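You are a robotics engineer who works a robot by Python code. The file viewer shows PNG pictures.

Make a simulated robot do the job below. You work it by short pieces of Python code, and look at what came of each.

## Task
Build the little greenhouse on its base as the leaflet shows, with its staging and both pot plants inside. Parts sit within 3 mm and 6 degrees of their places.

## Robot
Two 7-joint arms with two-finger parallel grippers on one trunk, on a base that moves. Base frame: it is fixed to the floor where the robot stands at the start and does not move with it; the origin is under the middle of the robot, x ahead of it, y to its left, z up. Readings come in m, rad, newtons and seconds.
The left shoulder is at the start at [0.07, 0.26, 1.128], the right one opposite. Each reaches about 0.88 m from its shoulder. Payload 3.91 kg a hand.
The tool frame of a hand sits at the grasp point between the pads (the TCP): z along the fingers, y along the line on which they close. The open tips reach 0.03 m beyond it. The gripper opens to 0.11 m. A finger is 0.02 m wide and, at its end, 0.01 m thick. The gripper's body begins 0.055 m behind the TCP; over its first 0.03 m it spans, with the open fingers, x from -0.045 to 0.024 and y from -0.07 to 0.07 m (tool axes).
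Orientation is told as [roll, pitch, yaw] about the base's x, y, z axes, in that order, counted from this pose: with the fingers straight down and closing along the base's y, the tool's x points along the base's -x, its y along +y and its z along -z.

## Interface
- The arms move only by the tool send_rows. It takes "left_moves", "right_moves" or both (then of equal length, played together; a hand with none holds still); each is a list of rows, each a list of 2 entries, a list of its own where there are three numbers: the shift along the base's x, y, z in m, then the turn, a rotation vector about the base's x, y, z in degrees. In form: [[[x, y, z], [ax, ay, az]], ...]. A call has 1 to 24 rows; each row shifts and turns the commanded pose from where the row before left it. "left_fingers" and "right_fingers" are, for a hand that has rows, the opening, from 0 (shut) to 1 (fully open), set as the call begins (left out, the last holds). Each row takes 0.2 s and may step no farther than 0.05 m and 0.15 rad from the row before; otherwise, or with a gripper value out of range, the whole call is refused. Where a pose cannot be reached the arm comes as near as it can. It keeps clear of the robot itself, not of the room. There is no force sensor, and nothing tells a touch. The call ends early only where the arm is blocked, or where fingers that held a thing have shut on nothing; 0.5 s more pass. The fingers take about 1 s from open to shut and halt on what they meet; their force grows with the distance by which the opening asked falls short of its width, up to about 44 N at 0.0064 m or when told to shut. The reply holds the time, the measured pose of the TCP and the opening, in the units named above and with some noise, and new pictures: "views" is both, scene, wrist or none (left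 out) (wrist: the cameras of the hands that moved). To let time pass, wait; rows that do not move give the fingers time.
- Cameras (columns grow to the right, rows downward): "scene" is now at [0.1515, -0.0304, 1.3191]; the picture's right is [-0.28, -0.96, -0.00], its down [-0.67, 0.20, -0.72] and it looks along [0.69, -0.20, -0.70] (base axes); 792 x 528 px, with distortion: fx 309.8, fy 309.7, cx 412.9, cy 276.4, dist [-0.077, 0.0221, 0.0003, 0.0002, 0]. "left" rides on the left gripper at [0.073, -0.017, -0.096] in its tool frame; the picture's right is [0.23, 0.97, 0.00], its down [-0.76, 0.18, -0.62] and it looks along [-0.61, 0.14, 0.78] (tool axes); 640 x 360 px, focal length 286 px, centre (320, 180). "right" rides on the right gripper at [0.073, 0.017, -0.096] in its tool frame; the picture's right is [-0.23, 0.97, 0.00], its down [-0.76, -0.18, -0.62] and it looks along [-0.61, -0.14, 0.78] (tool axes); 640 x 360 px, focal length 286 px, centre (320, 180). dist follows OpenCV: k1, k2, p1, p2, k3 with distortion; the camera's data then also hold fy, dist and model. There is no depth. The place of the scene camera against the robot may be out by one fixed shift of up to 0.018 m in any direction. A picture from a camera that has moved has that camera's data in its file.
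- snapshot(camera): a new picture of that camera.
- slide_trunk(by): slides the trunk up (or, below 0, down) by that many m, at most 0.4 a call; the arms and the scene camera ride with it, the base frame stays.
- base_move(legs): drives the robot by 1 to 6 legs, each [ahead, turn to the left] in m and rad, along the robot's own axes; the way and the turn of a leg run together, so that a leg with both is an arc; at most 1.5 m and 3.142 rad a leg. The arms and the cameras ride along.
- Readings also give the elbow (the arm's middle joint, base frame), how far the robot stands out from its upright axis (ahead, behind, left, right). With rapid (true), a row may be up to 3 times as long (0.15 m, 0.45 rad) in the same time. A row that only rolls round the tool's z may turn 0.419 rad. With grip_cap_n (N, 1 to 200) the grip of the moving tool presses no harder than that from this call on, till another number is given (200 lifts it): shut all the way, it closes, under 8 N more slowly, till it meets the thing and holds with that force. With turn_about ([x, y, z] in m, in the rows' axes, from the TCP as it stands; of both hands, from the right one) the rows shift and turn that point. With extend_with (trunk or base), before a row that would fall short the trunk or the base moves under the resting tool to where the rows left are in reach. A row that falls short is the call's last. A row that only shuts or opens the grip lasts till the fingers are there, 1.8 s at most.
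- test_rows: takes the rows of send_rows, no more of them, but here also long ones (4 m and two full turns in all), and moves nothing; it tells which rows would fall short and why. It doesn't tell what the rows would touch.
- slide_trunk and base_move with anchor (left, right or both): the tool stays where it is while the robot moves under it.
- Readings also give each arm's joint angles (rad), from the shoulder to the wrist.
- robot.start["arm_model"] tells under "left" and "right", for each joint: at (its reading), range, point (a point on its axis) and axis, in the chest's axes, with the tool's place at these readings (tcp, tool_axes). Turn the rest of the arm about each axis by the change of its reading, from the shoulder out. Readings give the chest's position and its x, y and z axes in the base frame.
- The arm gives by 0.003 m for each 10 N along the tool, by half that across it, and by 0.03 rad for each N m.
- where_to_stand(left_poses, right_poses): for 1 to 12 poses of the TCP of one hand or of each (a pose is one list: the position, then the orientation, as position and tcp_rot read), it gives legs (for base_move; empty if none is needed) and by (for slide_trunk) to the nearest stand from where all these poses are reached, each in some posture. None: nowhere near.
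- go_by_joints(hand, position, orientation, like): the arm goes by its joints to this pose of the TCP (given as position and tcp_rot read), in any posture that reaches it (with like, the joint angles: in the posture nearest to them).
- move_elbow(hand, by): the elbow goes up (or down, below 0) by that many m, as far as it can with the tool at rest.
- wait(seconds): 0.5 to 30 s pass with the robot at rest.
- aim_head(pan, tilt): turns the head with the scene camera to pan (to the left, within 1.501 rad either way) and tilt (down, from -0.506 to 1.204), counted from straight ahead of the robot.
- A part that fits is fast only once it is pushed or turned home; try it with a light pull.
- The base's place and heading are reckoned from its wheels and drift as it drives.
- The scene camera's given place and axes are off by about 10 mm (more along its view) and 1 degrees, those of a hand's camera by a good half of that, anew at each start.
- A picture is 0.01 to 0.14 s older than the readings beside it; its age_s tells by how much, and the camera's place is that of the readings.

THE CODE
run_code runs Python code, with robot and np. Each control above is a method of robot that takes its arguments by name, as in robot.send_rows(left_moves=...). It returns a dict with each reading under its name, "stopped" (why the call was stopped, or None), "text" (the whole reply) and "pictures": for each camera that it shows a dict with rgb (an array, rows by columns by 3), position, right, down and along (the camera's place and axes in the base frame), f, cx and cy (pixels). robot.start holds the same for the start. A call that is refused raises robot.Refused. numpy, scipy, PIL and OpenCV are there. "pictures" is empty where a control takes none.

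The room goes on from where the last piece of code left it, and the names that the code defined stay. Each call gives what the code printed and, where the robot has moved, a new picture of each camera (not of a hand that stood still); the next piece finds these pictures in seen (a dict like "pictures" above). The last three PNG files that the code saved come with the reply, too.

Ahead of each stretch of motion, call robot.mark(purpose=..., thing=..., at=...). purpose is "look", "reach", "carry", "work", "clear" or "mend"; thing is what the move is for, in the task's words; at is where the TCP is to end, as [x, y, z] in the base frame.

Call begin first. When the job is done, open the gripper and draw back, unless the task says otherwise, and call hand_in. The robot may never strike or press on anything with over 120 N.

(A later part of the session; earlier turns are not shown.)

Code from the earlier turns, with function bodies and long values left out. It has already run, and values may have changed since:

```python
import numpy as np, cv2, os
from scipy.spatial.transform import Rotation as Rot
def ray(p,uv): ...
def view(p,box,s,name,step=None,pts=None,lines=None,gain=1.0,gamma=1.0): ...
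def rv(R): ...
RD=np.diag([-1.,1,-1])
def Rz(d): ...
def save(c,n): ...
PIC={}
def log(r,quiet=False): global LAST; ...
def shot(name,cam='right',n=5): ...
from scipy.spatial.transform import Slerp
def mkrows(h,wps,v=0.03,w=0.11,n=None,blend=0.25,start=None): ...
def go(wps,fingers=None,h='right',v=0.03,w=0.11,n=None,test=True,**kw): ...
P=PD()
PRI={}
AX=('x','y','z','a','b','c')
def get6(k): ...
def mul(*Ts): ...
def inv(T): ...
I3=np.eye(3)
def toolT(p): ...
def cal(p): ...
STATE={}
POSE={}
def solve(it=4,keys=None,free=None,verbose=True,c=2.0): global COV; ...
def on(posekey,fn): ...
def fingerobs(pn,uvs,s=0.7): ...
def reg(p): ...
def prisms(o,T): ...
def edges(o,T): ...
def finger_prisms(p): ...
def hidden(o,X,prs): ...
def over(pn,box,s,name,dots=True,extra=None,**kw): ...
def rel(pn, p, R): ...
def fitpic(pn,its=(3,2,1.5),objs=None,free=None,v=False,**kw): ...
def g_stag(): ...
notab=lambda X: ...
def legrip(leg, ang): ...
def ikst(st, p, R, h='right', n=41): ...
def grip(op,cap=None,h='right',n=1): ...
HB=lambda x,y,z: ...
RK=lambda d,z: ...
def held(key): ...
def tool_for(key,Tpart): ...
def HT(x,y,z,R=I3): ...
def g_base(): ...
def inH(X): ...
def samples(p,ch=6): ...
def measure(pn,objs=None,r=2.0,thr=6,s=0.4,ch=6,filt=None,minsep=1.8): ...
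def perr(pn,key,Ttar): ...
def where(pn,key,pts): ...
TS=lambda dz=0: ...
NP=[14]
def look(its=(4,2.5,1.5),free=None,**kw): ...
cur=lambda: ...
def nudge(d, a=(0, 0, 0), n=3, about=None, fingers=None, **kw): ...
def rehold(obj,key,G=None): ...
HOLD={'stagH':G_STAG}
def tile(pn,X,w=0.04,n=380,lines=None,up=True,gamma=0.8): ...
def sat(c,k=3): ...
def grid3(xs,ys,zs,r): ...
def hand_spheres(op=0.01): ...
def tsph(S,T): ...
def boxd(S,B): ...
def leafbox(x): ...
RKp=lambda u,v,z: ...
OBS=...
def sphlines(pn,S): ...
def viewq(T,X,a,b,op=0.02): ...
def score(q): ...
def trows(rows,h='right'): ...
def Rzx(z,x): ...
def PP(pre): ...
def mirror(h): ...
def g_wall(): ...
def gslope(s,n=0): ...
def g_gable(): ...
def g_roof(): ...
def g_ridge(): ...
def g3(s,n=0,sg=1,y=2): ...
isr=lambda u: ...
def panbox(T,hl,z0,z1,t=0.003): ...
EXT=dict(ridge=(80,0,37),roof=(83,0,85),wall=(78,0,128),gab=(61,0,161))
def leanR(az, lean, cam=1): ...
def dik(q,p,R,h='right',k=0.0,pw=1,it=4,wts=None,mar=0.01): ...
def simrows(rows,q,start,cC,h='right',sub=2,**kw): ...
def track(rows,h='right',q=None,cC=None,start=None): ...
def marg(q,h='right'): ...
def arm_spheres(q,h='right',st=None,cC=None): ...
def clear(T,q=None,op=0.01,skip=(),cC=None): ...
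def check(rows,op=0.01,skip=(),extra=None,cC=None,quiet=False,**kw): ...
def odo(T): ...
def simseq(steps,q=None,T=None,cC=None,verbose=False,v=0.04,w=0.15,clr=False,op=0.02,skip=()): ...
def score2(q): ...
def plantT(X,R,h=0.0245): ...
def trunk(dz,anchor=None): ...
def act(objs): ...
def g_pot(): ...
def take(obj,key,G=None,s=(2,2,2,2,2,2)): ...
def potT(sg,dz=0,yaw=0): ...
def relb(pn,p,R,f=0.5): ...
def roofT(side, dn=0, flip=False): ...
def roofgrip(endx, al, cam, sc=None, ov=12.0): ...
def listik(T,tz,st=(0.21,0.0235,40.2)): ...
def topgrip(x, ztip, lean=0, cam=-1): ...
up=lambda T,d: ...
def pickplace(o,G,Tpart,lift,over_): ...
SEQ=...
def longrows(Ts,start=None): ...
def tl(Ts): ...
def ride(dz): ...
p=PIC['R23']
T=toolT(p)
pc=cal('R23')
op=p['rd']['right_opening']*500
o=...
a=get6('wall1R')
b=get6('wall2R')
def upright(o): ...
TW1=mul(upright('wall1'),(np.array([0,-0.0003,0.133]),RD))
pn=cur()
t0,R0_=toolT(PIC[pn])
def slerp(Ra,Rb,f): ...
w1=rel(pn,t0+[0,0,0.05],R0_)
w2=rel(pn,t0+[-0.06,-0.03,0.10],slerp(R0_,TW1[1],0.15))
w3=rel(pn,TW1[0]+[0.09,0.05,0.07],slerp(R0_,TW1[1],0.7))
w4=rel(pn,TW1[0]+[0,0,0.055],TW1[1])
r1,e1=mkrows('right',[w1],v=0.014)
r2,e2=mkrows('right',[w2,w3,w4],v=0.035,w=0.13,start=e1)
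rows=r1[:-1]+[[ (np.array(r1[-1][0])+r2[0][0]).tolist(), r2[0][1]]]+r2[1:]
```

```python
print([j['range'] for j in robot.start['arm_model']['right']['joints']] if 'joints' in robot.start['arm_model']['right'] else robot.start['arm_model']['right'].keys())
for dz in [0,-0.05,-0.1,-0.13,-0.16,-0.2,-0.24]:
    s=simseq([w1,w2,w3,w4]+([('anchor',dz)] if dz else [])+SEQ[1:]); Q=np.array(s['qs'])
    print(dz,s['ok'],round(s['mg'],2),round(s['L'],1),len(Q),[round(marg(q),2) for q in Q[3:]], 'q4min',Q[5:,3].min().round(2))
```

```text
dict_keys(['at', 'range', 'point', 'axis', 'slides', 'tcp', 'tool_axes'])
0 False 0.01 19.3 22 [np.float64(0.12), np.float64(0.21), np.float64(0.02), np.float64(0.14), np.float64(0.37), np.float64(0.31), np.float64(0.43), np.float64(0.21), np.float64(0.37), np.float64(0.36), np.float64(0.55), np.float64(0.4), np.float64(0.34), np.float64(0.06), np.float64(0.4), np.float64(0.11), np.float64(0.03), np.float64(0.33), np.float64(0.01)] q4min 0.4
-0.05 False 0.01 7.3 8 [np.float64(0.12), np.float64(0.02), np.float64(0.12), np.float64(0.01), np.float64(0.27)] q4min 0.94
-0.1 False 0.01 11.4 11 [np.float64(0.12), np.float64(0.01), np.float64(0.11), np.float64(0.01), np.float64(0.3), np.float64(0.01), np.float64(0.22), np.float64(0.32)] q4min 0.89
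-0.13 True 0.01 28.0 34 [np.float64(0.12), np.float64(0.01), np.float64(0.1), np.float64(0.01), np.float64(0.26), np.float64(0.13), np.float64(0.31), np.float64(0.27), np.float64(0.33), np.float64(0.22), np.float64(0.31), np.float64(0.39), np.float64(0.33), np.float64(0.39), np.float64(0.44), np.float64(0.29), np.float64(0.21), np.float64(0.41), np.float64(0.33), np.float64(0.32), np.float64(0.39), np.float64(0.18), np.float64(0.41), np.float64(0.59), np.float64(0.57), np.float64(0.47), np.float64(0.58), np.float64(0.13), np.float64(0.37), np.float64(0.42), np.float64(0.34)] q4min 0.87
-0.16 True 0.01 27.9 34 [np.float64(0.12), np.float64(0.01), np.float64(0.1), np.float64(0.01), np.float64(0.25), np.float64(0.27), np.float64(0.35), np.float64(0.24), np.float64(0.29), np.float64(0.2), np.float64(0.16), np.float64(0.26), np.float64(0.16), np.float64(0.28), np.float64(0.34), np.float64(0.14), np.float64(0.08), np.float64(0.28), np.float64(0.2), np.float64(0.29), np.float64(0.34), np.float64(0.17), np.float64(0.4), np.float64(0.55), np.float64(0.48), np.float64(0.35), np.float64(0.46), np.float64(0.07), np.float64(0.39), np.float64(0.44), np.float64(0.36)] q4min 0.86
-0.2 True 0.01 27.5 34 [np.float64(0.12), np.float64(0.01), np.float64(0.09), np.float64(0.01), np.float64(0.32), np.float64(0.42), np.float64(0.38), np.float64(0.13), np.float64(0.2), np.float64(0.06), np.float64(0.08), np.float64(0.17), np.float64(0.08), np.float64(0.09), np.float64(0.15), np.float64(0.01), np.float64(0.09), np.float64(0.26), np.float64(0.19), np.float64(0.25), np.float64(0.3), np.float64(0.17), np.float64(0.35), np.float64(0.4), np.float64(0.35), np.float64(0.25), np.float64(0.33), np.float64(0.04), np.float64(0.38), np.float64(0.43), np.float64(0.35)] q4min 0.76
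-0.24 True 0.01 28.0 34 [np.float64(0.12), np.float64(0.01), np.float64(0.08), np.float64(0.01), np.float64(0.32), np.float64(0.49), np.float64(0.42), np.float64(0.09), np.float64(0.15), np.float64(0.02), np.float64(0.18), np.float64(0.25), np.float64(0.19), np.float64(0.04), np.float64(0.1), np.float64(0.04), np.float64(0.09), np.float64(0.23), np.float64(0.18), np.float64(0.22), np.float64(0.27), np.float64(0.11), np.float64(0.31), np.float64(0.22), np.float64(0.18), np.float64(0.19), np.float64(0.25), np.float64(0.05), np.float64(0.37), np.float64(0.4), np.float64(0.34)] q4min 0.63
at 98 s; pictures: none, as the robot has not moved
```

```python
print(np.array(robot.start['arm_model']['right']['range']).round(2).tolist())
def summ(s,i0=3): 
    Q=np.array(s['qs']); print(s['ok'],round(s['mg'],2),round(s['L'],1),len(Q),' '.join('%.2f'%marg(q) for q in Q[i0:]))
for dz in [-0.1,-0.13,-0.16]:
    print('anchor at w2',dz); summ(simseq([w1,w2,('anchor',dz),w3,w4]+SEQ[1:]))
    print('anchor at w3',dz); summ(simseq([w1,w2,w3,('anchor',dz),w4]+SEQ[1:]))
    print('ride',dz); summ(simseq([w1,up(w2,0.03),up(w3,-dz*0.85),up(w4,-dz),('ride',dz)]+SEQ[1:]))
s=simseq([w1,w2,('anchor',-0.13),w3,w4]+SEQ[1:12],verbose=True)
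```

```text
[[-1.15, 2.97], [-0.4, 2.57], [-2.57, 2.57], [0.03, 2.51], [-1.47, 1.47], [-2.01, 2.01], [-3.0, 3.0]]
anchor at w2 -0.1
False 0.01 2.6 3 
anchor at w3 -0.1
False 0.01 11.6 11 0.01 0.05 0.14 0.01 0.30 0.01 0.22 0.32
ride -0.1
False 0.01 11.6 11 0.01 0.01 0.11 0.01 0.30 0.01 0.22 0.32
anchor at w2 -0.13
False 0.01 2.7 3 
anchor at w3 -0.13
True 0.01 28.2 34 0.01 0.05 0.14 0.01 0.26 0.13 0.31 0.27 0.33 0.22 0.31 0.39 0.33 0.39 0.44 0.29 0.21 0.41 0.33 0.32 0.39 0.18 0.41 0.59 0.57 0.47 0.58 0.13 0.37 0.42 0.34
ride -0.13
True 0.01 28.2 34 0.01 0.01 0.10 0.01 0.26 0.13 0.31 0.27 0.33 0.22 0.31 0.39 0.33 0.39 0.44 0.29 0.21 0.41 0.33 0.32 0.39 0.18 0.41 0.59 0.57 0.47 0.58 0.13 0.37 0.42 0.34
anchor at w2 -0.16
False 0.01 2.9 3 
anchor at w3 -0.16
True 0.01 28.2 34 0.01 0.05 0.13 0.01 0.25 0.27 0.35 0.24 0.29 0.20 0.16 0.26 0.16 0.28 0.34 0.14 0.08 0.28 0.20 0.29 0.34 0.17 0.40 0.55 0.48 0.35 0.46 0.07 0.39 0.44 0.36
ride -0.16
True 0.01 28.1 34 0.01 0.01 0.10 0.01 0.25 0.27 0.35 0.24 0.29 0.20 0.16 0.26 0.16 0.28 0.34 0.14 0.08 0.28 0.20 0.29 0.34 0.17 0.40 0.55 0.48 0.35 0.46 0.07 0.39 0.44 0.36
   [ 0.976 -0.388  0.943] tz 1.38 True marg 0.14 [ 1.23  1.13 -2.43  0.53 -0.71  0.83  0.34] Bo elbow [ 0.77 -0.28  1.3 ] 
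   [ 0.916 -0.418  0.993] tz 1.38 True marg 0.17 [ 1.61  1.47 -2.3   0.96 -1.06  0.39  0.33] Bo elbow [ 0.72 -0.37  1.36] 
   [ 0.916 -0.418  0.993] tz 1.25 False marg 0.01 [ 2.16  1.41 -2.56  0.76 -1.46  0.35  0.06] Bo elbow [ 0.73 -0.36  1.27] 
   [ 0.772 -0.503  1.016] tz 1.25 False marg 0.01 [ 1.2   2.08 -1.42  1.5  -1.43  0.21  1.06] Ao elbow [ 0.55 -0.49  1.31] 
   [ 0.682 -0.553  1.001] tz 1.25 True marg 0.04 [ 1.34  2.32 -1.58  1.6  -1.39  0.15  1.39] Ao elbow [ 0.45 -0.5   1.3 ] 
   [ 0.685 -0.557  0.945] tz 1.25 True marg 0.12 [ 1.45  2.27 -1.76  1.49 -1.3   0.15  1.32] Ao elbow [ 0.47 -0.51  1.27] 
   [ 0.685 -0.557  1.045] tz 1.25 True marg 0.01 [ 1.23  2.31 -1.45  1.53 -1.46  0.28  1.33] Ao elbow [ 0.46 -0.5   1.33] 
   [ 0.999 -0.361  1.062] tz 1.25 True marg 0.01 [-0.71  2.01  0.04  0.87 -1.21  0.7   0.12] Ao elbow [ 0.75 -0.31  1.35] 
   [ 0.999 -0.361  0.952] tz 1.25 True marg 0.13 [-1.02  1.92  0.2   0.92 -0.94  0.63  0.29] Ao elbow [ 0.76 -0.31  1.3 ] 
   [ 0.999 -0.361  1.002] tz 1.25 True marg 0.23 [-0.84  1.94  0.13  0.91 -1.08  0.64  0.21] Ao elbow [ 0.76 -0.32  1.32] 
   [ 0.688 -0.573  0.995] tz 1.25 True marg 0.05 [ 0.99  2.29 -1.7   1.62 -0.96  0.28  1.5 ] Ao elbow [ 0.48 -0.49  1.37] 
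   [ 0.688 -0.573  0.945] tz 1.25 True marg 0.30 [ 1.09  2.23 -1.85  1.59 -0.89  0.22  1.5 ] Ao elbow [ 0.5  -0.49  1.34] 
   [ 0.688 -0.573  1.045] tz 1.25 True marg 0.22 [ 0.91  2.35 -1.57  1.63 -1.03  0.36  1.49] Ao elbow [ 0.48 -0.48  1.4 ] 
   [ 0.904 -0.379  1.012] tz 1.25 True marg 0.23 [ 0.19  1.88 -0.66  1.43 -1.15  0.36  0.32] Ao elbow [ 0.68 -0.4   1.35] 
   [ 0.904 -0.379  0.952] tz 1.25 True marg 0.33 [ 0.18  1.78 -0.72  1.4  -1.07  0.29  0.32] Ao elbow [ 0.69 -0.41  1.31] 
   [ 0.904 -0.379  1.002] tz 1.25 True marg 0.33 [ 0.2   1.86 -0.68  1.43 -1.14  0.35  0.32] Ao elbow [ 0.68 -0.41  1.34]
at 98 s; pictures: none, as the robot has not moved
```

```python
robot.mark(purpose='clear',thing='purple pot plant',at=w1[0].tolist())
go([w1],v=0.014)
robot.mark(purpose='reach',thing='first side wall',at=rel(pn,*TW1)[0].tolist())
go([w2,w3,w4],fingers=0.02,v=0.035,w=0.13,grip_cap_n=200)
NP[0]+=1; pn='R%d'%NP[0]; reg(shot(pn)); over(pn,(0,0,640,360),2.5,'a.png',gamma=0.7)
```

```text
t 99.6 R [ 0.9782 -0.3855  0.9425] [  5.21  -0.17 100.84] op 0.0563 q [ 1.14  1.09 -2.32  0.41 -0.8   0.86  0.24] chest [0.2112, 0.0239, 1.3817]
   meas-cmd mm [ 1.5  1.1 -0.5] deg [ 0.07 -0.16  0.02]
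t 102.9 R [ 0.6842 -0.5499  1.0041] [-0.17 -0.11 10.71] op 0.02 q [ 1.59  2.25 -2.    1.49 -1.15  0.02  1.34] chest [0.2108, 0.0235, 1.3818]
   meas-cmd mm [1.7 2.9 2.4] deg [-0.15 -0.16  0.21]
at 103 s; pictures: scene, right, a.png
```

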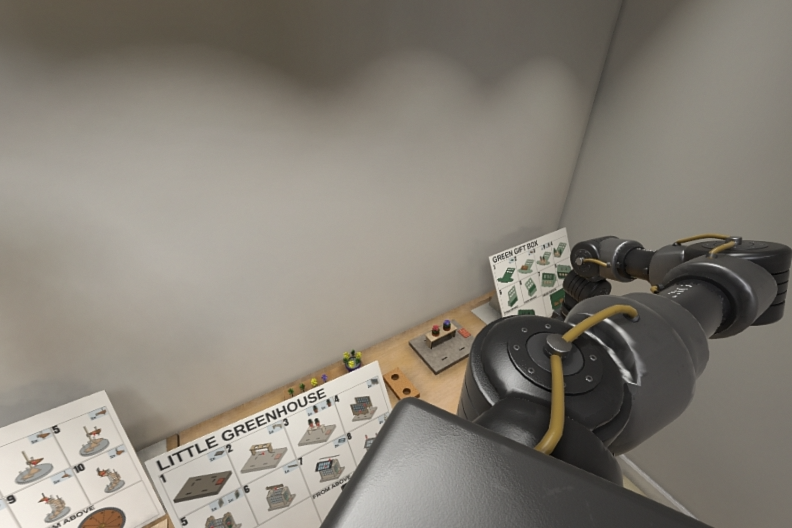

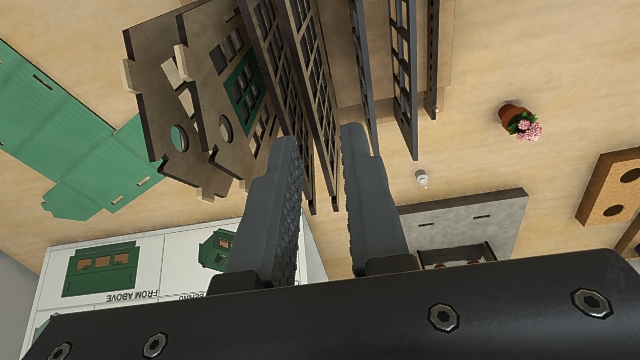

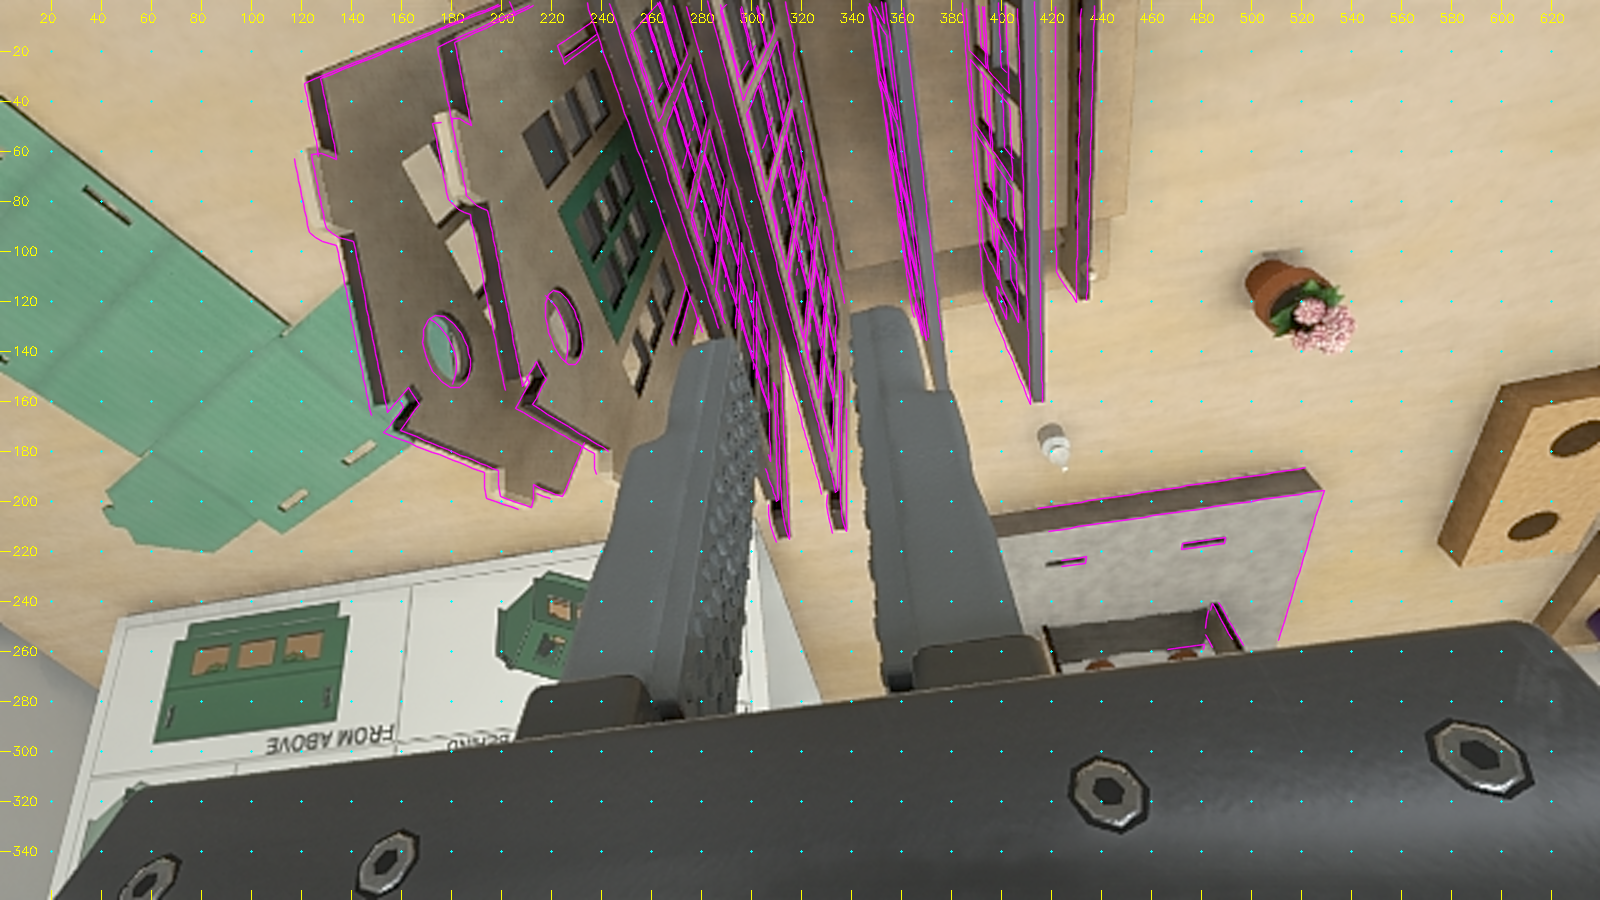

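```python
PAN=['ridge','roof1','roof2','wall1','wall2','gab1','gab2']
print({k:PRI[k] for k in P if k[:2] in('W.','G.','O.','D.')}); print({k:PRI[k] for k in P if k.startswith('wall1R')})
import time; t_=time.time()
for r in (3,2,1.5):
    print(measure('R48',None,r=r),measure('R11',PAN,r=min(r,2)),measure('R12',PAN,r=min(r,2)),measure('R2',PAN,r=min(r,2)))
    solve(2,keys=lambda k:k[0] in('R48','R11','R12','R2','R0','R1','C2','C3','C1','C0'),free=lambda u:u.startswith(('picR48.','picR11.','picR12.','picR2.','W.','G.','O.','D.')+tuple(o+'R' for o in PAN)))
print(time.time()-t_)
print({k:round(float(v),2) for k,v in P.items() if k[:2] in ('W.','G.','O.','D.')})
for o in PAN+['picR48']: k=o+'R' if o in PAN else o; print(o,[round(float(P[k+'.'+a]),2) for a in AX])
over('R48',(110,0,450,230),4.5,'a.png',gamma=0.6); over('R11',(380,30,640,270),4.5,'b.png',gamma=0.6)
```

```text
{'W.hl': (80.0, 4.0), 'W.h': (130.0, 6.0), 'W.gx': (67.0, 3.0), 'W.sw': (2.4, 0.3), 'W.sb': (65.0, 5.0), 'W.cx': (2.0, 1.0), 'W.cz': (3.0, 1.5), 'W.px': (19.5, 1.0), 'W.wx': (8.2, 0.7), 'W.z0': (48.0, 5.0), 'W.pz': (29.0, 2.0), 'W.wz': (13.0, 1.0), 'W.t': (4.0, 0.1), 'W.tl': (10.0, 0.3), 'W.th': (8.0, 0.5), 'G.hl': (61.0, 4.0), 'G.ha': (175.0, 8.0), 'G.be': (35.0, 5.0), 'G.sw': (2.4, 0.3), 'G.st': (65.0, 5.0), 'G.cx': (2.0, 1.0), 'G.cz': (3.0, 1.5), 'G.nb': (163.0, 6.0), 'G.nw': (2.4, 0.3), 'G.ts': (40.0, 6.0), 'G.tl': (8.0, 2.0), 'G.th': (7.0, 2.0), 'G.oz': (145.0, 8.0), 'G.or': (9.0, 2.0), 'G.t': (4.0, 0.1), 'O.hl': (85.0, 4.0), 'O.h': (78.0, 6.0), 'O.sz': (39.0, 4.0), 'O.sl': (8.5, 2.0), 'O.sw': (2.5, 0.4), 'O.px': (24.0, 2.0), 'O.wx': (10.5, 1.0), 'O.z0': (23.0, 4.0), 'O.pz': (33.0, 3.0), 'O.wz': (15.0, 1.5), 'O.t': (4.0, 0.1), 'D.hl': (80.0, 4.0), 'D.h': (28.0, 5.0), 'D.px': (67.0, 4.0), 'D.ph':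 (7.0, 3.0), 'D.pr': (1.8, 0.5), 'D.t': (4.0, 0.1)}
{'wall1R.x': (685.331917709919, 8.0), 'wall1R.y': (-553.1418197755974, 8.0), 'wall1R.z': (810.0, 4.0), 'wall1R.a': (0.0, 3.0), 'wall1R.b': (0.0, 0.1), 'wall1R.c': (10.5, 1.5)}
{'base': (62, 63), 'stag': (8, 8), 'ridge': (64, 71), 'roof1': (102, 229), 'roof2': (28, 179), 'wall1': (132, 354), 'wall2': (75, 316), 'gab1': (102, 125), 'gab2': (98, 136)} {'ridge': (49, 60), 'roof1': (81, 206), 'roof2': (119, 220), 'wall1': (256, 390), 'wall2': (145, 232), 'gab1': (93, 103), 'gab2': (4, 37)} {'ridge': (39, 43), 'roof1': (30, 147), 'roof2': (53, 129), 'wall1': (99, 200), 'wall2': (55, 102), 'gab1': (30, 48), 'gab2': (36, 55)} {'ridge': (41, 48), 'roof1': (80, 179), 'roof2': (74, 158), 'wall1': (134, 348), 'wall2': (99, 221), 'gab1': (65, 82), 'gab2': (18, 39)}
solve n 3151 med 0.32 >3: 149 step 0.86
{'base': (62, 63), 'stag': (8, 8), 'ridge': (63, 70), 'roof1': (110, 222), 'roof2': (26, 174), 'wall1': (136, 346), 'wall2': (96, 284), 'gab1': (101, 122), 'gab2': (103, 137)} {'ridge': (52, 61), 'roof1': (80, 202), 'roof2': (133, 213), 'wall1': (283, 387), 'wall2': (143, 233), 'gab1': (93, 105), 'gab2': (4, 38)} {'ridge': (40, 44), 'roof1': (34, 146), 'roof2': (52, 130), 'wall1': (111, 194), 'wall2': (52, 95), 'gab1': (38, 49), 'gab2': (38, 55)} {'ridge': (39, 48), 'roof1': (85, 179), 'roof2': (85, 150), 'wall1': (164, 344), 'wall2': (93, 213), 'gab1': (61, 84), 'gab2': (17, 41)}
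solve n 3282 med 0.26 >3: 77 step 0.786
{'base': (61, 62), 'stag': (8, 8), 'ridge': (65, 70), 'roof1': (105, 242), 'roof2': (29, 178), 'wall1': (137, 346), 'wall2': (94, 299), 'gab1': (98, 123), 'gab2': (106, 137)} {'ridge': (50, 60), 'roof1': (102, 217), 'roof2': (174, 232), 'wall1': (275, 387), 'wall2': (142, 225), 'gab1': (93, 106), 'gab2': (7, 38)} {'ridge': (37, 42), 'roof1': (43, 163), 'roof2': (69, 151), 'wall1': (110, 193), 'wall2': (49, 95), 'gab1': (38, 49), 'gab2': (37, 57)} {'ridge': (36, 48), 'roof1': (131, 199), 'roof2': (117, 174), 'wall1': (150, 342), 'wall2': (92, 215), 'gab1': (63, 85), 'gab2': (20, 39)}
solve n 3418 med 0.24 >3: 74 step 0.252
5.558598518371582
{'W.hl': 78.07, 'W.h': 124.78, 'W.gx': 66.01, 'W.sw': 2.22, 'W.sb': 59.88, 'W.cx': 1.74, 'W.cz': 2.35, 'W.px': 19.16, 'W.wx': 8.04, 'W.z0': 47.72, 'W.pz': 27.36, 'W.wz': 12.15, 'W.t': 3.97, 'W.tl': 10.11, 'W.th': 8.18, 'G.hl': 61.03, 'G.ha': 163.09, 'G.be': 35.1, 'G.sw': 2.18, 'G.st': 60.47, 'G.cx': 2.34, 'G.cz': 3.39, 'G.nb': 151.04, 'G.nw': 2.37, 'G.ts': 48.93, 'G.tl': 8.3, 'G.th': 6.73, 'G.oz': 131.24, 'G.or': 8.9, 'G.t': 4.04, 'O.hl': 82.81, 'O.h': 85.25, 'O.sz': 42.37, 'O.sl': 8.39, 'O.sw': 2.37, 'O.px': 23.54, 'O.wx': 10.01, 'O.z0': 27.63, 'O.pz': 32.18, 'O.wz': 15.98, 'O.t': 4.26, 'D.hl': 79.64, 'D.h': 28.25, 'D.px': 65.98, 'D.ph': 7.65, 'D.pr': 1.8, 'D.t': 4.01}
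ridge [668.53, -457.13, 803.84, -1.26, -0.01, 10.87]
roof1 [674.44, -487.06, 802.46, 0.03, -0.1, 10.91]
roof2 [680.05, -517.15, 803.03, 0.2, 0.05, 10.78]
wall1 [685.84, -548.34, 814.64, 3.11, 0.04, 10.8]
wall2 [691.49, -577.86, 814.63, -2.94, 0.02, 10.81]
gab1 [697.28, -609.11, 802.14, -0.04, 0.1, 10.78]
gab2 [703.34, -639.69, 802.08, -0.1, 0.01, 10.85]
picR48 [-0.8, -0.75, -0.19, -0.05, 0.05, -0.14]
at 103 s; pictures: a.png, b.png
```

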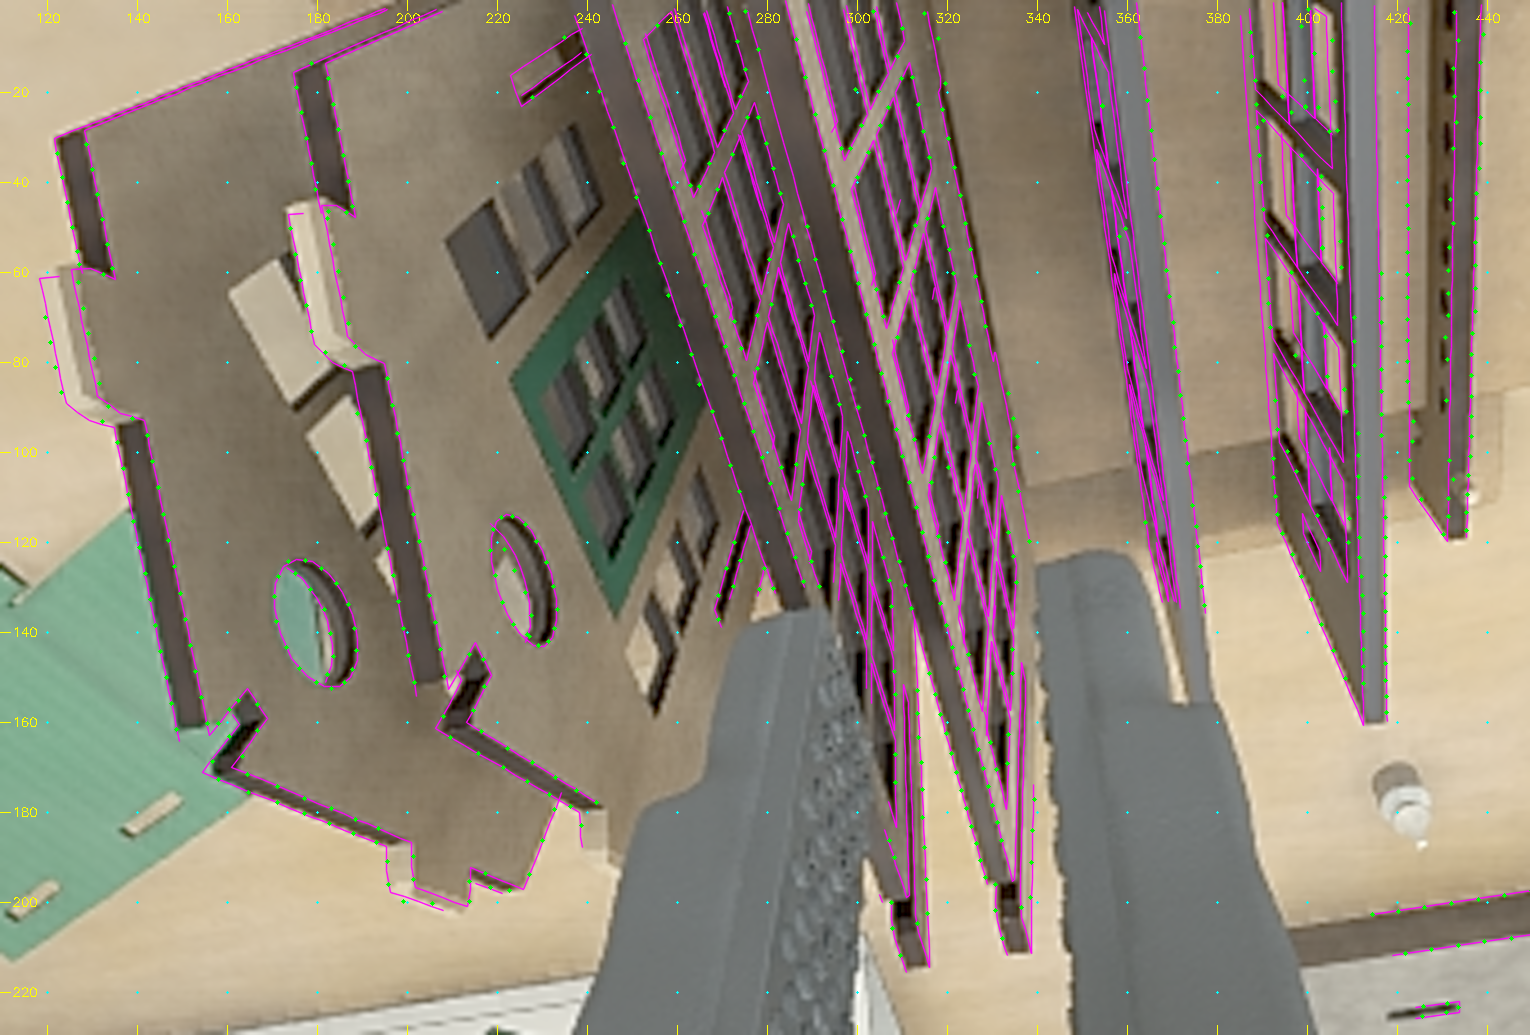

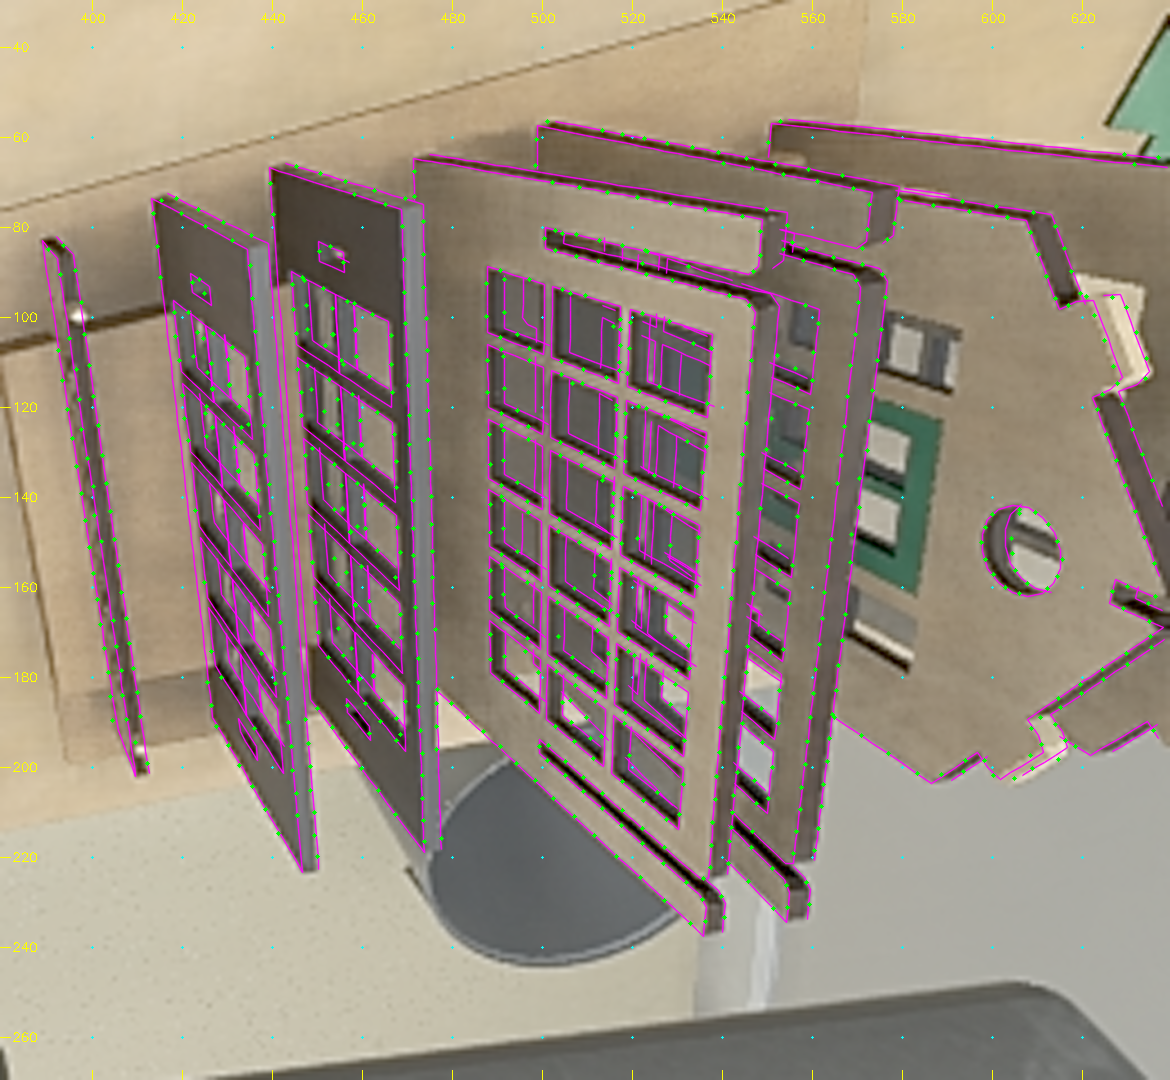

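```python
for dz in [0,-0.1,-0.12,-0.14,-0.16]:
    print(dz); summ(simseq(([('anchor',dz)] if dz else [])+SEQ[1:]),0)
s=simseq(SEQ[1:19],verbose=True)
def refresh_obs():
    for o in PAN:
        if STATE[o] in HOLD: OBS.pop(o,None); continue
        OBS[o]=panbox(POSE[STATE[o]](None),*EXT[o[:3]]) if o[:3] in EXT else panbox(POSE[STATE[o]](None),*EXT[o])
print(EXT)
```

```text
0
False 0.01 7.6 6 0.33 0.23 0.05 0.25 0.20 0.01
-0.1
False 0.01 8.4 7 0.13 0.23 0.05 0.31 0.01 0.22 0.33
-0.12
True 0.01 25.4 30 0.10 0.19 0.02 0.27 0.08 0.26 0.29 0.36 0.23 0.38 0.44 0.39 0.40 0.46 0.29 0.27 0.47 0.39 0.34 0.42 0.18 0.42 0.54 0.57 0.51 0.61 0.16 0.36 0.41 0.33
-0.14
True 0.01 25.2 30 0.07 0.15 0.01 0.26 0.17 0.33 0.26 0.32 0.21 0.26 0.35 0.27 0.38 0.43 0.29 0.17 0.37 0.29 0.31 0.38 0.18 0.41 0.60 0.57 0.43 0.55 0.11 0.38 0.42 0.35
-0.16
True 0.01 25.2 30 0.03 0.12 0.01 0.26 0.25 0.36 0.25 0.29 0.20 0.15 0.26 0.16 0.27 0.34 0.14 0.09 0.28 0.20 0.29 0.34 0.18 0.40 0.55 0.48 0.36 0.46 0.08 0.39 0.44 0.36
   [ 0.685 -0.557  0.945] tz 1.38 True marg 0.33 [ 1.74  2.19 -2.23  1.3  -1.06  0.08  1.24] Ao elbow [ 0.5  -0.5   1.33] 
   [ 0.685 -0.557  1.045] tz 1.38 True marg 0.23 [ 1.5   2.25 -1.87  1.46 -1.23  0.13  1.32] Ao elbow [ 0.47 -0.51  1.39] 
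   [ 0.999 -0.361  1.062] tz 1.38 True marg 0.05 [ 1.42  1.24 -1.66  0.46 -1.42  0.19 -0.25] Bo elbow [ 0.77 -0.3   1.36] 
   [ 0.999 -0.361  0.952] tz 1.38 True marg 0.08 [ 1.12  1.06 -2.    0.29 -1.01  0.68  0.  ] Bo elbow [ 0.78 -0.25  1.28] 
   [ 0.999 -0.361  1.002] tz 1.38 True marg 0.20 [ 1.23  1.1  -1.78  0.25 -1.27  0.45 -0.25] Bo elbow [ 0.78 -0.26  1.31] 
   [ 0.688 -0.573  0.995] tz 1.38 False marg 0.01 [-0.79  1.25  0.89  0.04 -1.46 -0.25  0.31] Co elbow [ 0.63 -0.44  1.3 ] 
   [ 0.688 -0.573  0.945] tz 1.38 False marg 0.01 [-0.71  1.18  0.89  0.04 -1.39 -0.25  0.21] Co elbow [ 0.62 -0.44  1.28] 
   [ 0.688 -0.573  1.045] tz 1.38 False marg 0.01 [-0.93  1.23  1.8   0.04 -1.46 -0.87  0.18] Co elbow [ 0.61 -0.46  1.33] 
   [ 0.904 -0.379  1.012] tz 1.38 False marg 0.01 [ 0.94  1.2  -0.52  0.04 -1.46 -0.46 -0.76] Co elbow [ 0.76 -0.3   1.31] 
   [ 0.904 -0.379  0.952] tz 1.38 False marg 0.01 [ 0.82  1.15 -0.7   0.04 -1.39 -0.25 -0.75] Co elbow [ 0.76 -0.29  1.28] 
   [ 0.904 -0.379  1.002] tz 1.38 False marg 0.01 [ 1.01  1.16 -0.97  0.04 -1.46 -0.09 -0.67] Co elbow [ 0.77 -0.29  1.31] 
   [ 0.701 -0.642  1.019] tz 1.38 False marg 0.01 [-0.99  1.27  1.12  0.04 -1.46 -0.11  0.3 ] Co elbow [ 0.62 -0.45  1.32] 
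   [ 0.701 -0.642  0.969] tz 1.38 False marg 0.01 [-0.78  1.22  0.89  0.04 -1.36 -0.08  0.3 ] Co elbow [ 0.62 -0.45  1.29] 
   [ 0.701 -0.642  1.139] tz 1.38 False marg 0.01 [-1.14  1.45 -0.22  0.04 -1.46  1.37  0.54] Bo elbow [ 0.65 -0.44  1.33] 
   [ 0.939 -0.305  1.134] tz 1.38 False marg 0.01 [ 1.45  0.94 -2.56  0.04 -1.46  1.1   1.26] Bo elbow [ 0.8  -0.2   1.33] 
   [ 0.939 -0.305  0.984] tz 1.38 False marg 0.01 [ 1.1   1.03 -0.95  0.04 -1.44 -0.22  1.02] Co elbow [ 0.79 -0.24  1.3 ] 
   [ 0.939 -0.305  1.034] tz 1.38 False marg 0.01 [ 1.27  0.96 -1.93  0.04 -1.46  0.6   1.21] Bo elbow [ 0.8  -0.21  1.3 ] 
   [ 0.695 -0.611  1.019] tz 1.38 False marg 0.01 [-0.83  1.31  0.62  0.04 -1.46  0.22  0.4 ] Bo elbow [ 0.64 -0.44  1.31] 
{'ridge': (80, 0, 37), 'roof': (83, 0, 85), 'wall': (78, 0, 128), 'gab': (61, 0, 161)}
at 103 s; pictures: none, as the robot has not moved
```

```python
trunk(-0.09,'right')
pn=look(its=(4,2.5,1.5))
def tool_in(pn,key):
    t,R=mul(inv(POSE[key](PIC[pn])),toolT(PIC[pn])); print('  tool in',key,(t*1e3).round(2),np.degrees(rv(R@RD.T)).round(2)); return t,R
def in_tool(pn,key,pts):
    t,R=mul(inv(toolT(PIC[pn])),POSE[key](PIC[pn])); return (np.array(pts,float)@R.T+t*1e3).round(2)
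h=P['W.h']; print(in_tool(pn,'wall1R',[(0,2,h),(0,-2,h),(0,0,0)]),in_tool(pn,'wall2R',[(0,2,h)]))
```

```text
t 104.8 R [ 0.6845 -0.5502  1.0045] [-0.17 -0.11 10.71] op 0.02 q [ 1.42  2.3  -1.69  1.59 -1.33  0.09  1.38] chest [0.2108, 0.0243, 1.2913]
R49 {'base': (60, 62), 'stag': (8, 8), 'ridge': (58, 70), 'roof1': (148, 247), 'roof2': (30, 181), 'wall1': (131, 336), 'wall2': (98, 290), 'gab1': (103, 121), 'gab2': (104, 135)} {'base': 0.21, 'stag': 0.45, 'ridge': 0.57, 'roof1': 0.63, 'roof2': 0.29, 'wall1': 0.1, 'wall2': 0.15, 'gab1': 0.2, 'gab2': 0.27}
   tool [ 0.6875 -0.5496  1.0027] est-cmd [ 1.14 -1.79 -0.22] [-0.07  0.02  0.1 ]
[[  1.42  -3.03  63.35]
 [  1.43  -7.02  63.58]
 [  1.58   2.19 188.04]] [[  1.49 -19.91  63.61]]
at 105 s; pictures: scene, left
```

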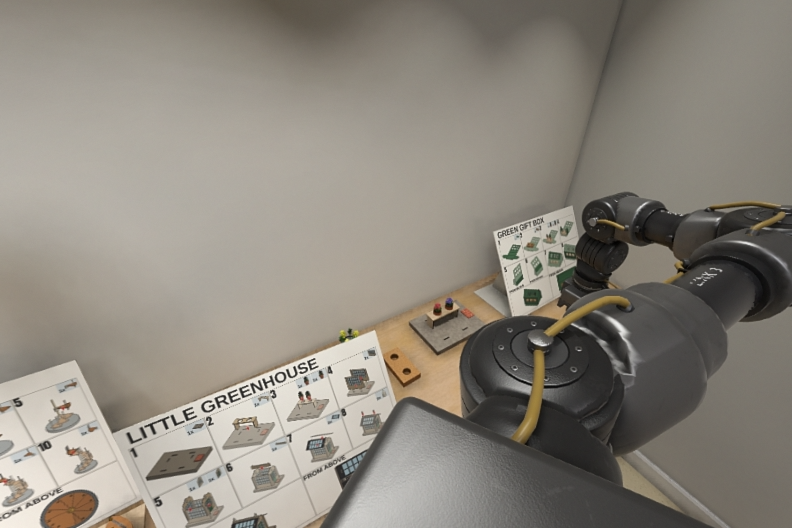

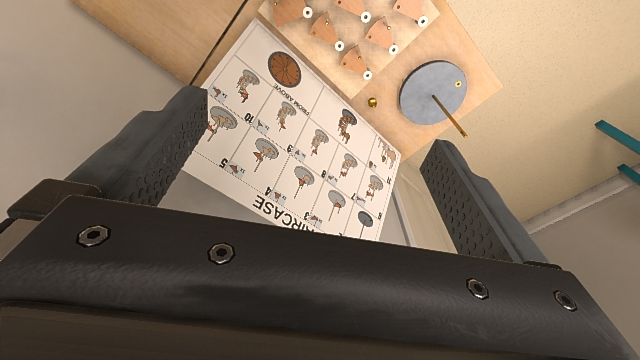

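```python
nudge((-1.4,0,-28),n=4,fingers=0.017)
pn=look(its=(4,2.5,1.5),objs=PAN)
print(in_tool(pn,'wall1R',[(0,2,h),(0,-2,h),(0,0,0)]),in_tool(pn,'wall2R',[(0,2,h)]))
over(pn,(200,60,420,280),4.5,'a.png',gamma=0.6)
```

```text
t 105.9 R [ 0.6837 -0.549   0.9756] [-0.17 -0.06 10.71] op 0.017 q [ 1.34  2.27 -1.81  1.6  -1.15  0.13  1.43] chest [0.2112, 0.0237, 1.2915]
   meas-cmd mm [1.  0.8 0.5] deg [-0.08  0.04 -0.07]
R50 {'ridge': (59, 80), 'roof1': (173, 288), 'roof2': (30, 190), 'wall1': (165, 388), 'wall2': (106, 247), 'gab1': (124, 150), 'gab2': (114, 164)} {'ridge': 0.3, 'roof1': 0.65, 'roof2': 0.37, 'wall1': 0.12, 'wall2': 0.21, 'gab1': 0.26, 'gab2': 0.22}
   tool [ 0.6863 -0.5483  0.9748] est-cmd [ 1.25 -0.27 -0.15] [-0.08 -0.02  0.05]
[[  0.4   -4.6   35.43]
 [  0.41  -8.6   35.66]
 [  0.65   0.64 160.12]] [[  0.46 -21.48  35.69]]
at 106 s; pictures: scene, right, a.png
```

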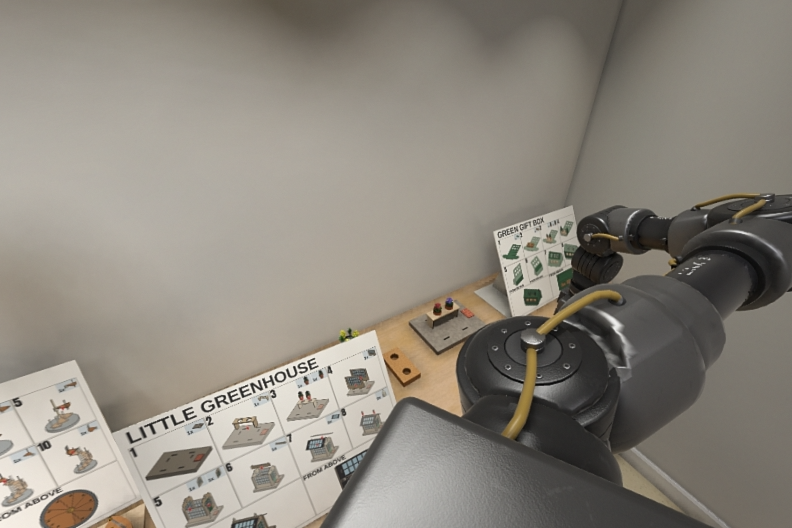

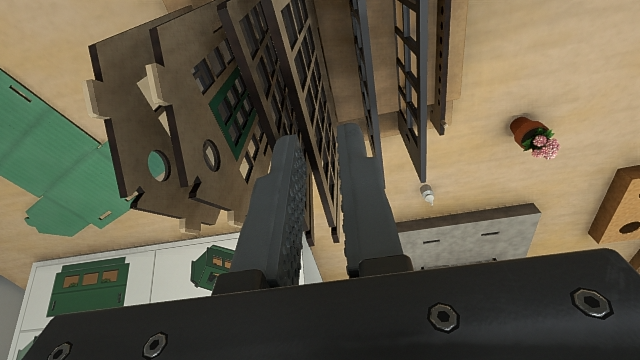

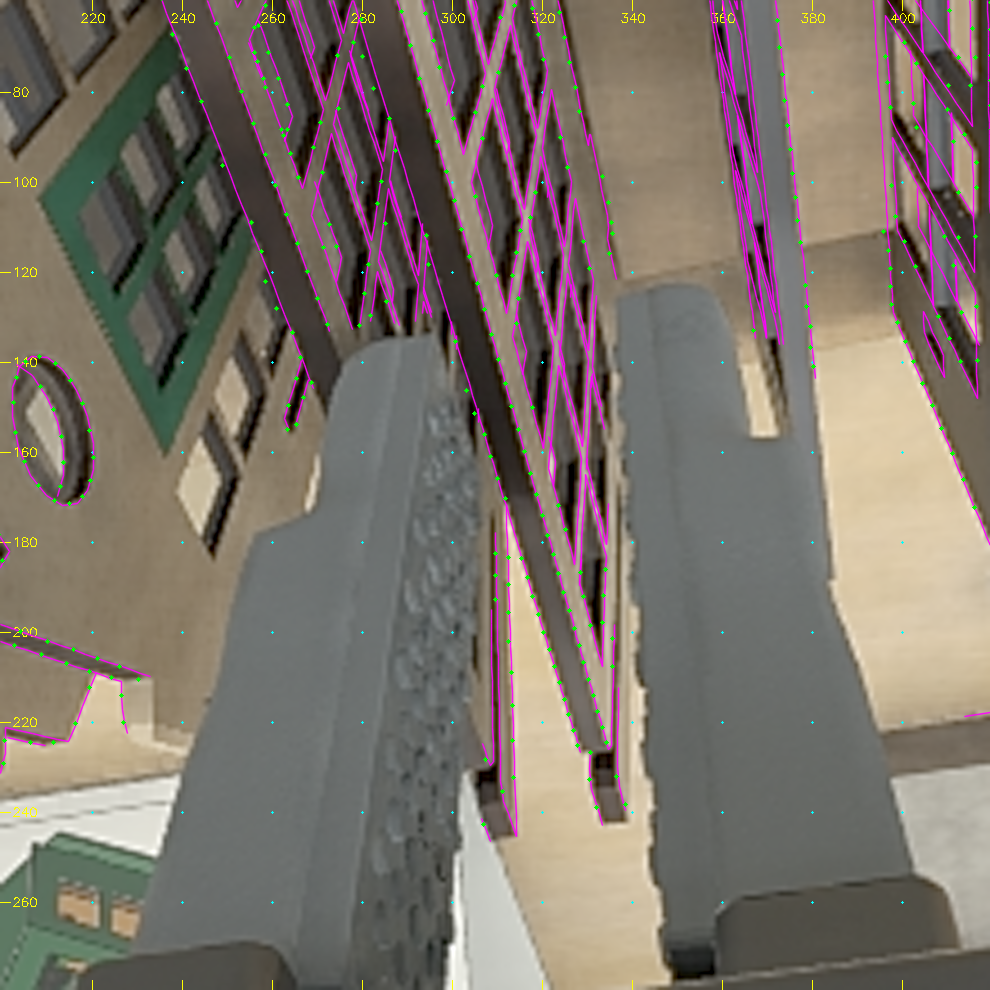

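```python
grip(0.0202); ride(-0.032)
pn=look(its=(4,2.5,1.5),objs=PAN)
print(in_tool(pn,'wall1R',[(0,2,h),(0,-2,h),(0,0,0)]),in_tool(pn,'wall2R',[(0,2,h)]))
over(pn,(200,60,420,280),4.5,'a.png',gamma=0.6)
```

```text
t 106.4 R [ 0.684  -0.5491  0.9752] [-0.17 -0.06 10.71] op 0.0197 q [ 1.34  2.27 -1.82  1.6  -1.15  0.13  1.43] chest [0.2112, 0.0236, 1.2914]
   meas-cmd mm [ 0.8  0.5 -0. ] deg [-0.05  0.09 -0.07]
t 107.5 R [ 0.6826 -0.5493  0.9428] [-0.17 -0.06 10.71] op 0.0197 q [ 1.35  2.27 -1.82  1.6  -1.16  0.13  1.42] chest [0.211, 0.0232, 1.2597]
R51 {'ridge': (49, 66), 'roof1': (229, 353), 'roof2': (40, 192), 'wall1': (221, 515), 'wall2': (150, 224), 'gab1': (97, 167), 'gab2': (101, 203)} {'ridge': 0.17, 'roof1': 0.66, 'roof2': 0.58, 'wall1': 0.22, 'wall2': 0.28, 'gab1': 0.35, 'gab2': 0.28}
   tool [ 0.6855 -0.5483  0.9427] est-cmd [ 0.54 -0.32 -0.21] [-0.1  -0.11  0.1 ]
[[ -0.36  -4.82   3.38]
 [ -0.35  -8.82   3.62]
 [  0.06   0.51 128.07]] [[ -0.29 -21.7    3.66]]
at 107 s; pictures: scene, right, left, a.png
```

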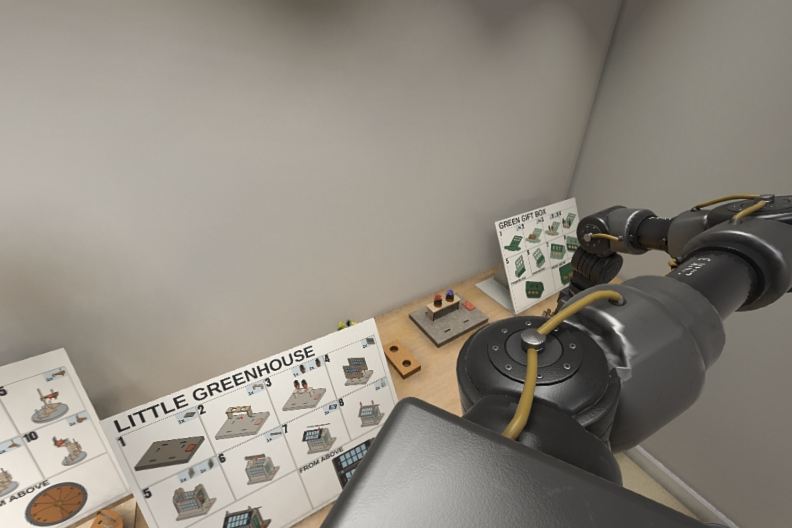

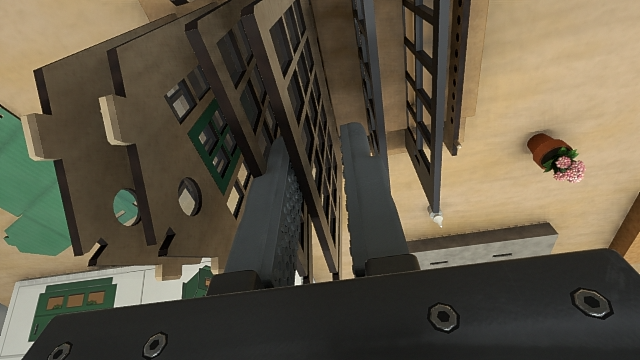

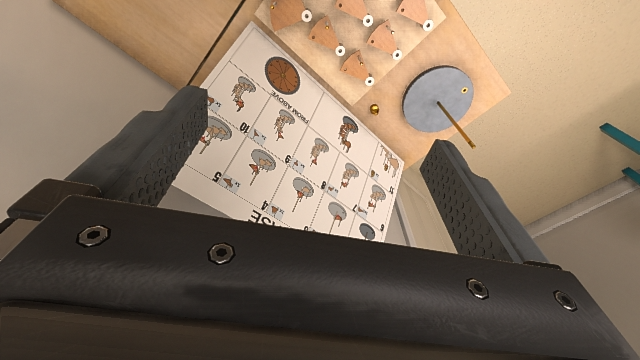

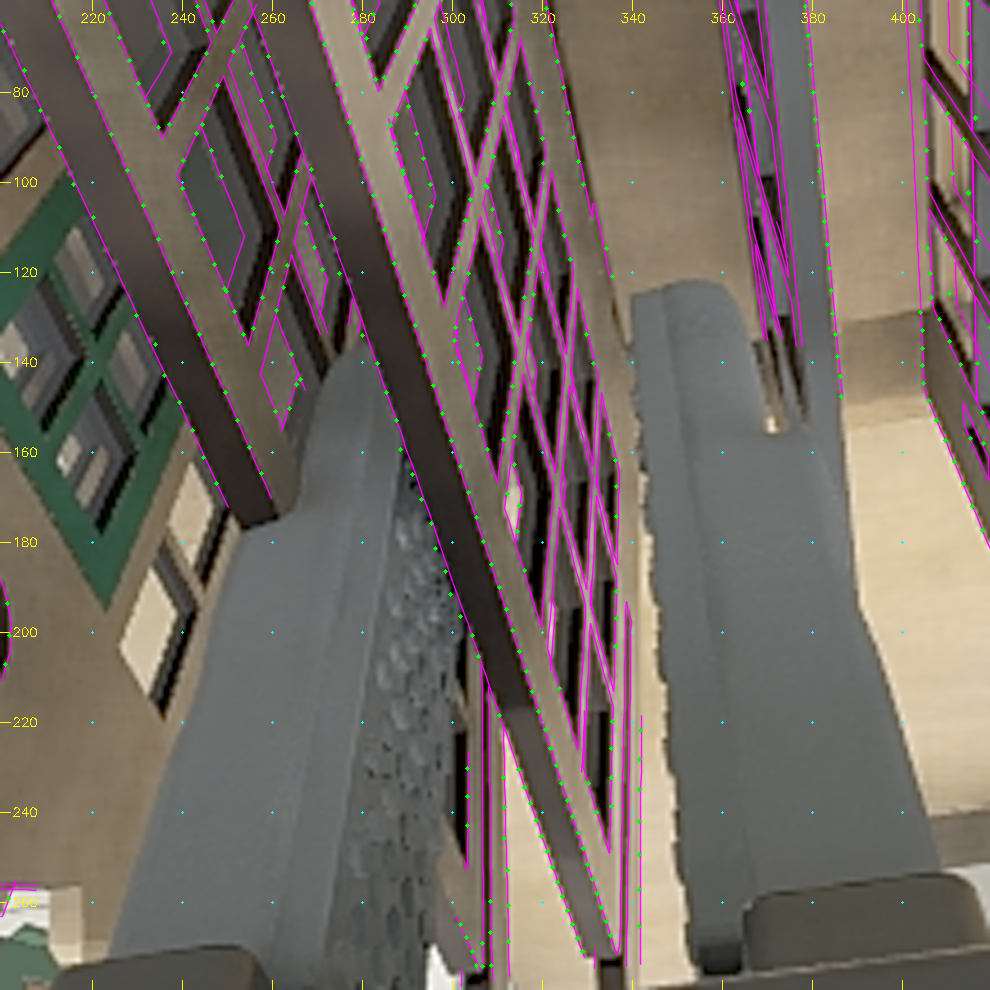

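```python
grip(0.0,200)
def gtop(z,x=0): return inv((np.array([x,0,z])*1e-3,RD))
take('wall1','w1H',gtop(h+3.5),s=(2,0.3,2,1.5,1,0.7))
pn=look(its=(4,2.5,1.5),objs=PAN,free=['w1H'])
print([round(float(P['w1H.'+a]),2) for a in AX]); print(in_tool(pn,'w1H',[(0,0,h),(-36,0,0),(36,0,0)]))
over(pn,(200,0,420,280),4,'a.png',gamma=0.6)
```

```text
t 108.0 R [ 0.6828 -0.5494  0.9425] [-0.17 -0.06 10.71] op 0.0029 q [ 1.35  2.27 -1.82  1.6  -1.16  0.13  1.42] chest [0.2114, 0.0232, 1.2597]
   meas-cmd mm [ 0.1  0.3 -0.4] deg [-0.04  0.07 -0.1 ]
R52 {'ridge': (49, 66), 'roof1': (232, 353), 'roof2': (72, 287), 'wall1': (97, 244), 'wall2': (186, 295), 'gab1': (104, 180), 'gab2': (102, 204)} {'ridge': 0.19, 'roof1': 0.59, 'roof2': 0.39, 'wall1': 0.14, 'wall2': 0.26, 'gab1': 0.33, 'gab2': 0.35}
   tool [ 0.6858 -0.5484  0.9424] est-cmd [ 0.81 -0.36 -0.49] [-0.06 -0.06  0.07]
[-0.98, 0.29, 0.83, 0.1, 0.29, 0.07]
[[  0.35   0.06   2.67]
 [ 36.98   0.25 127.27]
 [-35.02   0.33 127.64]]
at 108 s; pictures: scene, right, a.png
```

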